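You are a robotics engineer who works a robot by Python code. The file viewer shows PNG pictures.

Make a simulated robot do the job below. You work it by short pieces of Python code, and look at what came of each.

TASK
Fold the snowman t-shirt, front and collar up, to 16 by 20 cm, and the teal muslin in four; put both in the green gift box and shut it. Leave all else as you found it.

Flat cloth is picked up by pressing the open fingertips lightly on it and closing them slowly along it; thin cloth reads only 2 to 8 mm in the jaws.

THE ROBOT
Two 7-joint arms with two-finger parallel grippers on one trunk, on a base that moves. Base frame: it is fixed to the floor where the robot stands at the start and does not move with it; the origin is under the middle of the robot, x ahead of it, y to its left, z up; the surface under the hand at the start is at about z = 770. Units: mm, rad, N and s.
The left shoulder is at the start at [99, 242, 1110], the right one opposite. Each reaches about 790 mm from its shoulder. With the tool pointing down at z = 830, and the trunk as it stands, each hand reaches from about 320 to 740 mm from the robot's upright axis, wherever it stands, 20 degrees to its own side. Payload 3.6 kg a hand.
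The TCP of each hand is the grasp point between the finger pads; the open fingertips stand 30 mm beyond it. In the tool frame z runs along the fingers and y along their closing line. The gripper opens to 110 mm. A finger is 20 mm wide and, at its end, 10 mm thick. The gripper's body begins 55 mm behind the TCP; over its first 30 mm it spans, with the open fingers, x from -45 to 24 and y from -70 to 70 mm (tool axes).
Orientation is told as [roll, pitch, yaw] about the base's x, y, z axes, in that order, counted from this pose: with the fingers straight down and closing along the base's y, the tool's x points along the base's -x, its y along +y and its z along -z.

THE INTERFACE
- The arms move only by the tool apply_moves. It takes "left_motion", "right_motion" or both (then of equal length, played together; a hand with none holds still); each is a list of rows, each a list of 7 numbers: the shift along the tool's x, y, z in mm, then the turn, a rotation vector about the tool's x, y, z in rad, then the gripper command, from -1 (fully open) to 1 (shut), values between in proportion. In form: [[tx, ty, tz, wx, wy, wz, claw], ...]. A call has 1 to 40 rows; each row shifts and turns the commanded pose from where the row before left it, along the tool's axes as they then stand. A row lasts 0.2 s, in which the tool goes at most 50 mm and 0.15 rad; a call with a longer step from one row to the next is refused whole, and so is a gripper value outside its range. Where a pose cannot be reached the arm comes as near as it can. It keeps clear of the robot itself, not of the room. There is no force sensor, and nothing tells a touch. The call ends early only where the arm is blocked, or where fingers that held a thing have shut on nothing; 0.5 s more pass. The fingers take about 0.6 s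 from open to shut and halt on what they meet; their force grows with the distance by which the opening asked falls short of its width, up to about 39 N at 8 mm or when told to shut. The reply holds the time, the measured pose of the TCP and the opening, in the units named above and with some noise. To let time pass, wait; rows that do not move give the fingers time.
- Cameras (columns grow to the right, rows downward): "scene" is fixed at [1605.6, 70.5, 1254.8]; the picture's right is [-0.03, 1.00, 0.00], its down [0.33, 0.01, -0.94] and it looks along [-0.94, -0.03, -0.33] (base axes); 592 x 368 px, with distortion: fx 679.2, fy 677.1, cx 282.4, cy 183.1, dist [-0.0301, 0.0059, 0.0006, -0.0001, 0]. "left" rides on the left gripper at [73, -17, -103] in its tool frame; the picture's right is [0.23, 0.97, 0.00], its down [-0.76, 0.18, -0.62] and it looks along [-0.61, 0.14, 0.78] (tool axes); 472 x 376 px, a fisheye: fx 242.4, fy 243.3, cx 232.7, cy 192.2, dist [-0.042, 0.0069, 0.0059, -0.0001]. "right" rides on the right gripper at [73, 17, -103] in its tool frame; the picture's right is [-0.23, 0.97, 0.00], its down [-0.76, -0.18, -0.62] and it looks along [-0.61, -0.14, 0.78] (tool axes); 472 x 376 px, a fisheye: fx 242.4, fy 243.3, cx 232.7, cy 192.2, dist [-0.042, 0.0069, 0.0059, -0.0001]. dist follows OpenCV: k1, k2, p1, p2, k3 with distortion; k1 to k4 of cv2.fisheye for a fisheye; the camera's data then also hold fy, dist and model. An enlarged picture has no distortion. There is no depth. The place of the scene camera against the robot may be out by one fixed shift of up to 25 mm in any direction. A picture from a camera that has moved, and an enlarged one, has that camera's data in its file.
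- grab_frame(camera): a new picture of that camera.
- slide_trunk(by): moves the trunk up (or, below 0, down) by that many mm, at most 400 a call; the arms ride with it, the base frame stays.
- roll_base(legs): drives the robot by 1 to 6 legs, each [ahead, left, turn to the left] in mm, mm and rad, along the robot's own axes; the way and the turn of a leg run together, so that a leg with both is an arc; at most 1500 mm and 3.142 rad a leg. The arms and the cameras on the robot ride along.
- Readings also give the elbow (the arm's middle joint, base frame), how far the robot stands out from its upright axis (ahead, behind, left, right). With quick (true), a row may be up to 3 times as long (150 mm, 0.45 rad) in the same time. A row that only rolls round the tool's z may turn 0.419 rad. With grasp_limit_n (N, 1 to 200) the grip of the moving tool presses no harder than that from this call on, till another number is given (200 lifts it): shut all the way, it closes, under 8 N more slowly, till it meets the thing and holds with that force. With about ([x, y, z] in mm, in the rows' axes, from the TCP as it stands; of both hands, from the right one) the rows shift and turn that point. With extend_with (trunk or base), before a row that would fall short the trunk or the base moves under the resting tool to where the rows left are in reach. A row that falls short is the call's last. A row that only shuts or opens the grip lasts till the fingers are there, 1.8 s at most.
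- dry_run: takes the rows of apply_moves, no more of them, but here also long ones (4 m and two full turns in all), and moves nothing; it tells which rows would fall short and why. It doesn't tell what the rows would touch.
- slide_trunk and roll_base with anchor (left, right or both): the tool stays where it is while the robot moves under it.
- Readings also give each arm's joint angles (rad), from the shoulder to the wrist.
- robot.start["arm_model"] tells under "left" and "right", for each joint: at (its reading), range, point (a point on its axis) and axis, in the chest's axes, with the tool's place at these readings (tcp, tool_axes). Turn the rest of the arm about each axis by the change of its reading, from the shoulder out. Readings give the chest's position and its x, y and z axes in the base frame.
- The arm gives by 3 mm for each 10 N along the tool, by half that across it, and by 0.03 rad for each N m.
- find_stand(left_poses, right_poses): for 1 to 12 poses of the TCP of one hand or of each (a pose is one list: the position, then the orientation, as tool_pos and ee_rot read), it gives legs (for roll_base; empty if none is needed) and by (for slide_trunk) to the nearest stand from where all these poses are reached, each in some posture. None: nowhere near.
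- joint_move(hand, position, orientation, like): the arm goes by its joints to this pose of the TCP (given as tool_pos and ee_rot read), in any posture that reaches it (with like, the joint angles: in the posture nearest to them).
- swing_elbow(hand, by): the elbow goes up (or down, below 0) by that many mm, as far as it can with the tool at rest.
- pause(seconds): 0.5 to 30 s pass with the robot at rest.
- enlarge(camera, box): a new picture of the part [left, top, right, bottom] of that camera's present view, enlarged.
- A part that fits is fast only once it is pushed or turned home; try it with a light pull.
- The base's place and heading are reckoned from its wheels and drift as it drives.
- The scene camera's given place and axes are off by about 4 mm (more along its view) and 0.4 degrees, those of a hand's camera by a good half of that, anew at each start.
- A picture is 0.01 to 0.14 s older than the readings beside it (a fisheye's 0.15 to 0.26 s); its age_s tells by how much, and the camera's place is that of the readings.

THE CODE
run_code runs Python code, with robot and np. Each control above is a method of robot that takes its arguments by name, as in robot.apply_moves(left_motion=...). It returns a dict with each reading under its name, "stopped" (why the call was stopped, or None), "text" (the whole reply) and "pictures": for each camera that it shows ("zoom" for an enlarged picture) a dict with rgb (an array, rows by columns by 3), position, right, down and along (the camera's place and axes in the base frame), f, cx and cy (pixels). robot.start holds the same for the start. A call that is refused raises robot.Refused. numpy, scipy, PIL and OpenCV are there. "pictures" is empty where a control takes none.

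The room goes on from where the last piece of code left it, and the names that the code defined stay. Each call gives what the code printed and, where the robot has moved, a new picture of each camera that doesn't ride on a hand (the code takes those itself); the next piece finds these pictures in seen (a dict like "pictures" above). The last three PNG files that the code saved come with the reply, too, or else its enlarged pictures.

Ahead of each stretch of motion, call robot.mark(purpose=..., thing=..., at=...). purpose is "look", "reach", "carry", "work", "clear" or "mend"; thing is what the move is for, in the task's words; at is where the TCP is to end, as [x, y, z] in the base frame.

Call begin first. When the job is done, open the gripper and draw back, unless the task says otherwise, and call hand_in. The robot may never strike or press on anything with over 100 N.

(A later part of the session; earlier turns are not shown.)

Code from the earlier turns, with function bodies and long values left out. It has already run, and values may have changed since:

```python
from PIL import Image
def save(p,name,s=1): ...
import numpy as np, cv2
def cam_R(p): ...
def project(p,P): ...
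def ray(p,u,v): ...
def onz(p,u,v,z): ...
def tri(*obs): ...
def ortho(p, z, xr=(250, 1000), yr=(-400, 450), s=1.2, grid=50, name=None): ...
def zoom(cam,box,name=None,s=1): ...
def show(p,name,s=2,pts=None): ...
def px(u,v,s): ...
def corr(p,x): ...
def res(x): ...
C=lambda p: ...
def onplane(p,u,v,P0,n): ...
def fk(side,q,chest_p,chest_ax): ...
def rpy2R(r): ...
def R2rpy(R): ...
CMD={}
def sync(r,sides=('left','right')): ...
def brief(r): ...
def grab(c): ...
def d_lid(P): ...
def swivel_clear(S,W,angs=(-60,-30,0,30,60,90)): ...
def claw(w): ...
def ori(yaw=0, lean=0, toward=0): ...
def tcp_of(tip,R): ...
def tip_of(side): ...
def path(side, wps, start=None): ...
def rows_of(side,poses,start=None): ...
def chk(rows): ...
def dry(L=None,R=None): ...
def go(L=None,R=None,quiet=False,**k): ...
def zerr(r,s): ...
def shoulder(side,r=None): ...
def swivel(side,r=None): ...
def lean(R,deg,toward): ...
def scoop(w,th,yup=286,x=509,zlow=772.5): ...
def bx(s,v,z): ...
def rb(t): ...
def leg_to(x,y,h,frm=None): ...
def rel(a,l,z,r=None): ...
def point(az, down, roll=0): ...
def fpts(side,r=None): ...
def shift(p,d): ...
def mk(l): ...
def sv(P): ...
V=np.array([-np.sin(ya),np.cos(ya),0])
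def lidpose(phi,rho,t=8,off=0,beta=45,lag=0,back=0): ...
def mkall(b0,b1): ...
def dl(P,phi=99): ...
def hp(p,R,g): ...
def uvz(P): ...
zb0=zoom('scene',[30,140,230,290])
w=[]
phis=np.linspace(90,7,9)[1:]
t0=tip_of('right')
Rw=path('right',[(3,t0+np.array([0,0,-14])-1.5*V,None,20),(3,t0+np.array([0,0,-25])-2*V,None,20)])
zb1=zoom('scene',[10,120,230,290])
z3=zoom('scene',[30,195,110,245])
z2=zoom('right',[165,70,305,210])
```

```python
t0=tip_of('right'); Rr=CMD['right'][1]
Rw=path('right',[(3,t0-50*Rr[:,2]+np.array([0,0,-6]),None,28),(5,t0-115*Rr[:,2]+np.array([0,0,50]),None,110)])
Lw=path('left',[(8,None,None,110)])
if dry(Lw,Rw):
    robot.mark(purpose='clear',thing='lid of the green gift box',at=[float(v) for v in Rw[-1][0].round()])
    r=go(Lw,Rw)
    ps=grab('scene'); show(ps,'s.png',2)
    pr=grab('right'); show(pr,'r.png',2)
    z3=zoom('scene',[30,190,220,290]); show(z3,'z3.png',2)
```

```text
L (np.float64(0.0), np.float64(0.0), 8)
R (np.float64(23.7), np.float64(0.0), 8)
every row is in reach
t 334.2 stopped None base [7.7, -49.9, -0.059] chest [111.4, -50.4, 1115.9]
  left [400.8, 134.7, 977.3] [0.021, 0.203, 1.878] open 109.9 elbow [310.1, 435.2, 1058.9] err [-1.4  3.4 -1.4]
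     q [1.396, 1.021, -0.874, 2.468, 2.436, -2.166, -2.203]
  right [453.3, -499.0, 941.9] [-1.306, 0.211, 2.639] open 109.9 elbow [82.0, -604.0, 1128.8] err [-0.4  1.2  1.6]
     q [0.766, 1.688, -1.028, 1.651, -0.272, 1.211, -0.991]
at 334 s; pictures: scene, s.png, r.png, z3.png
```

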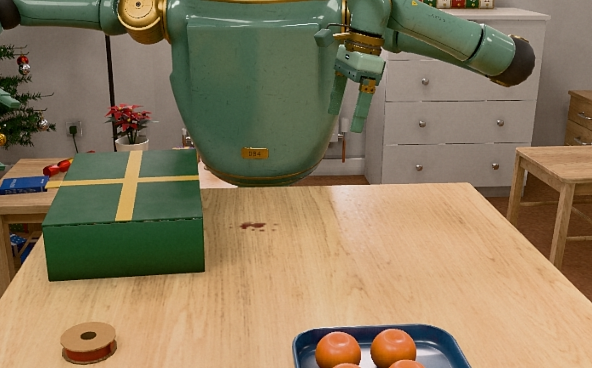

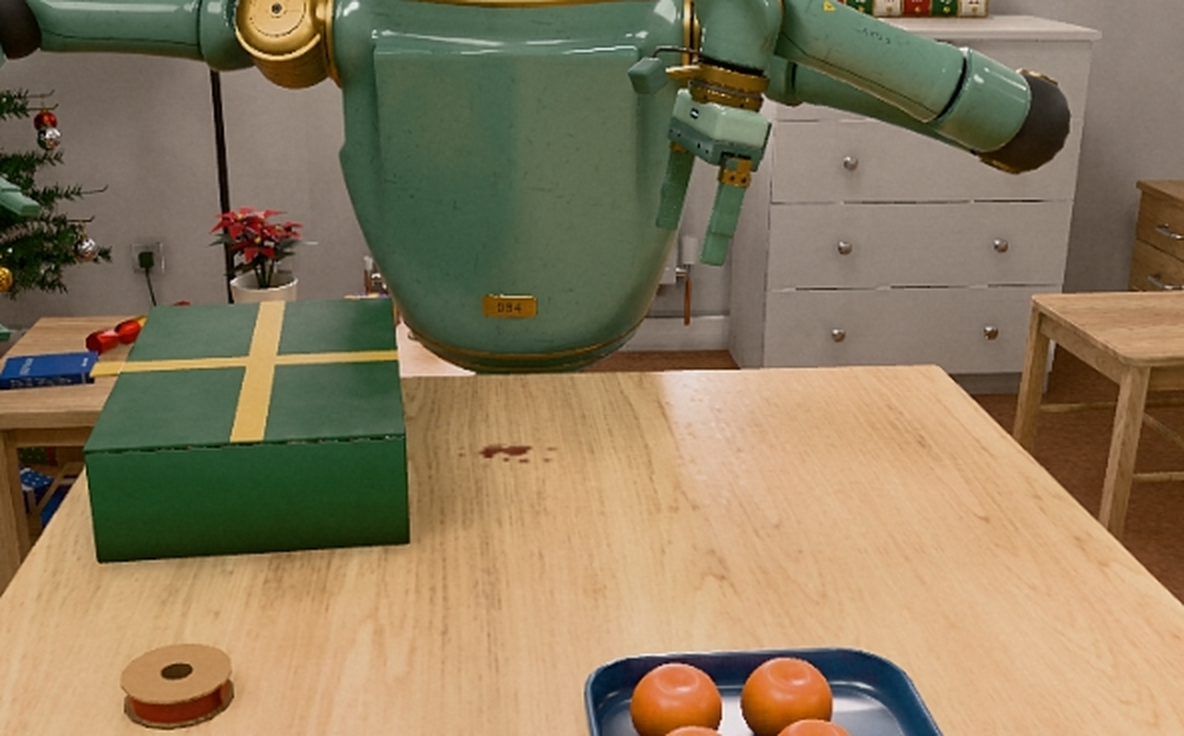

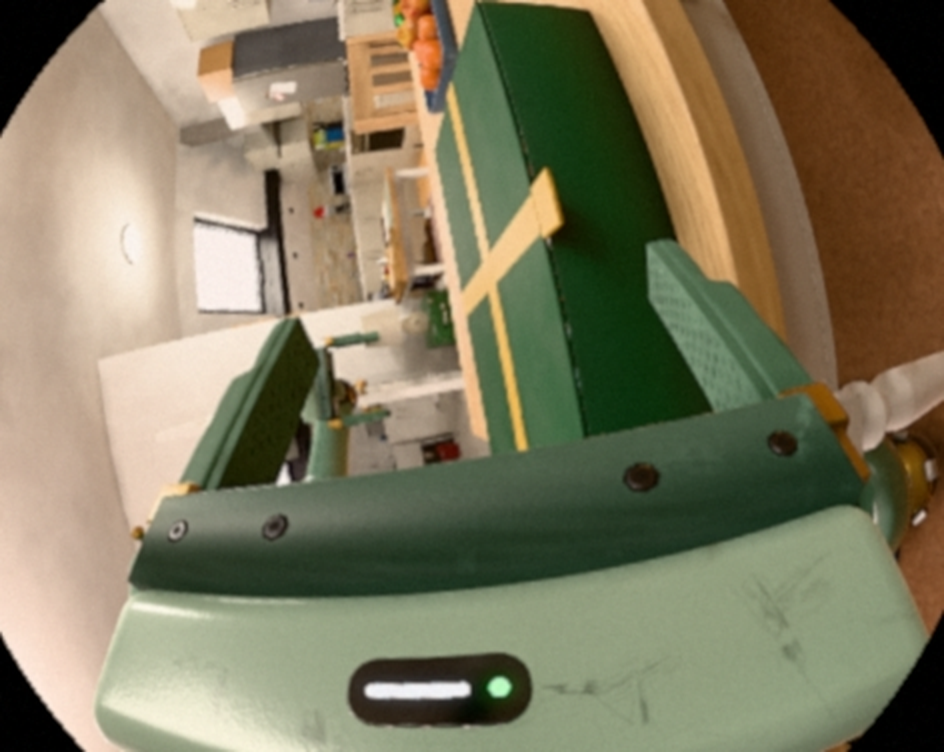

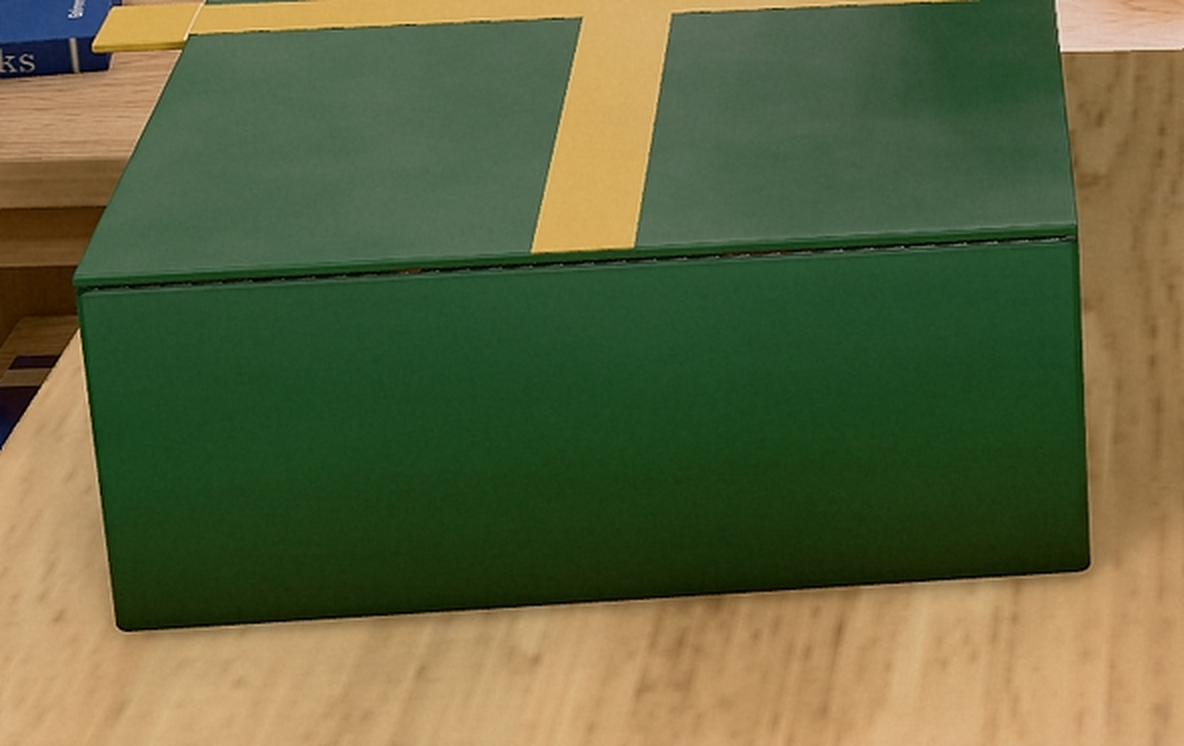

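```python
p0=robot.start['pictures']['scene']['rgb']
Image.fromarray(np.vstack([p0,ps['rgb']])).resize((888,1104),Image.LANCZOS).save('a.png')
```

```text
at 334 s; pictures: a.png
```

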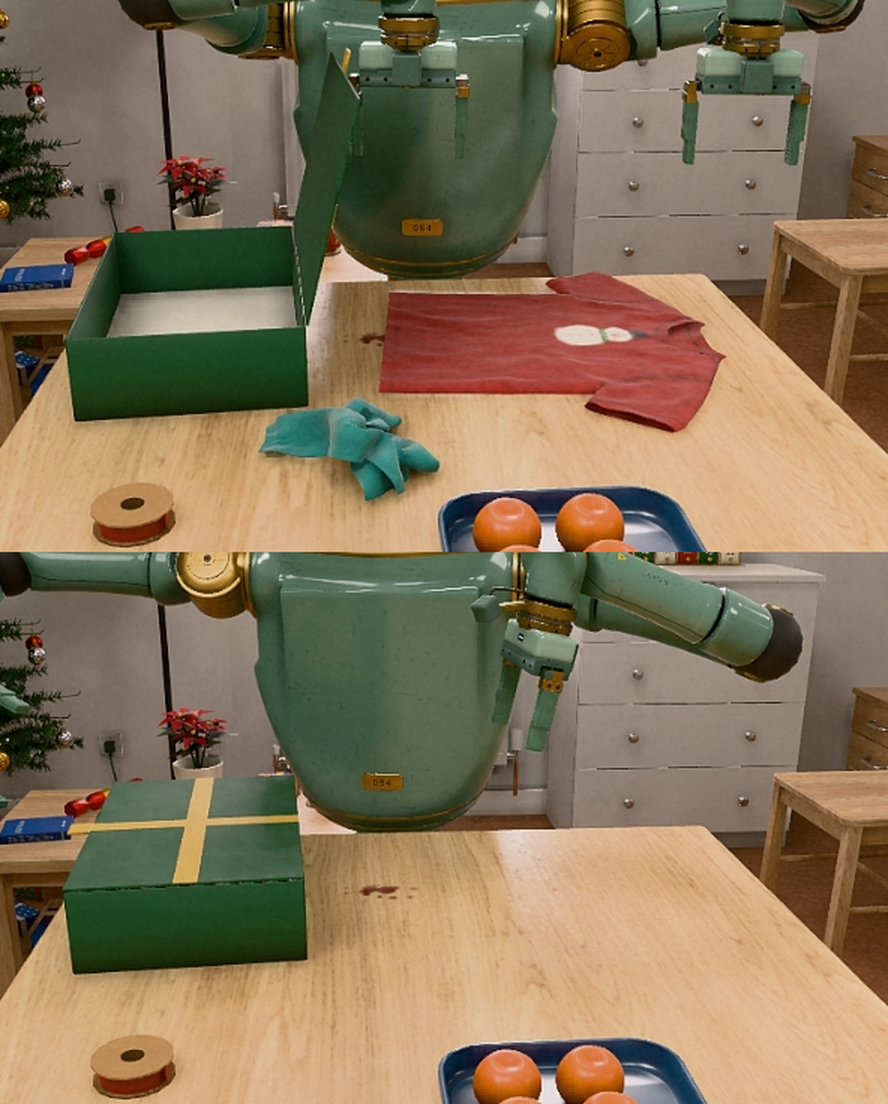

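Request:
hand_in()

```text
Handed in.
```

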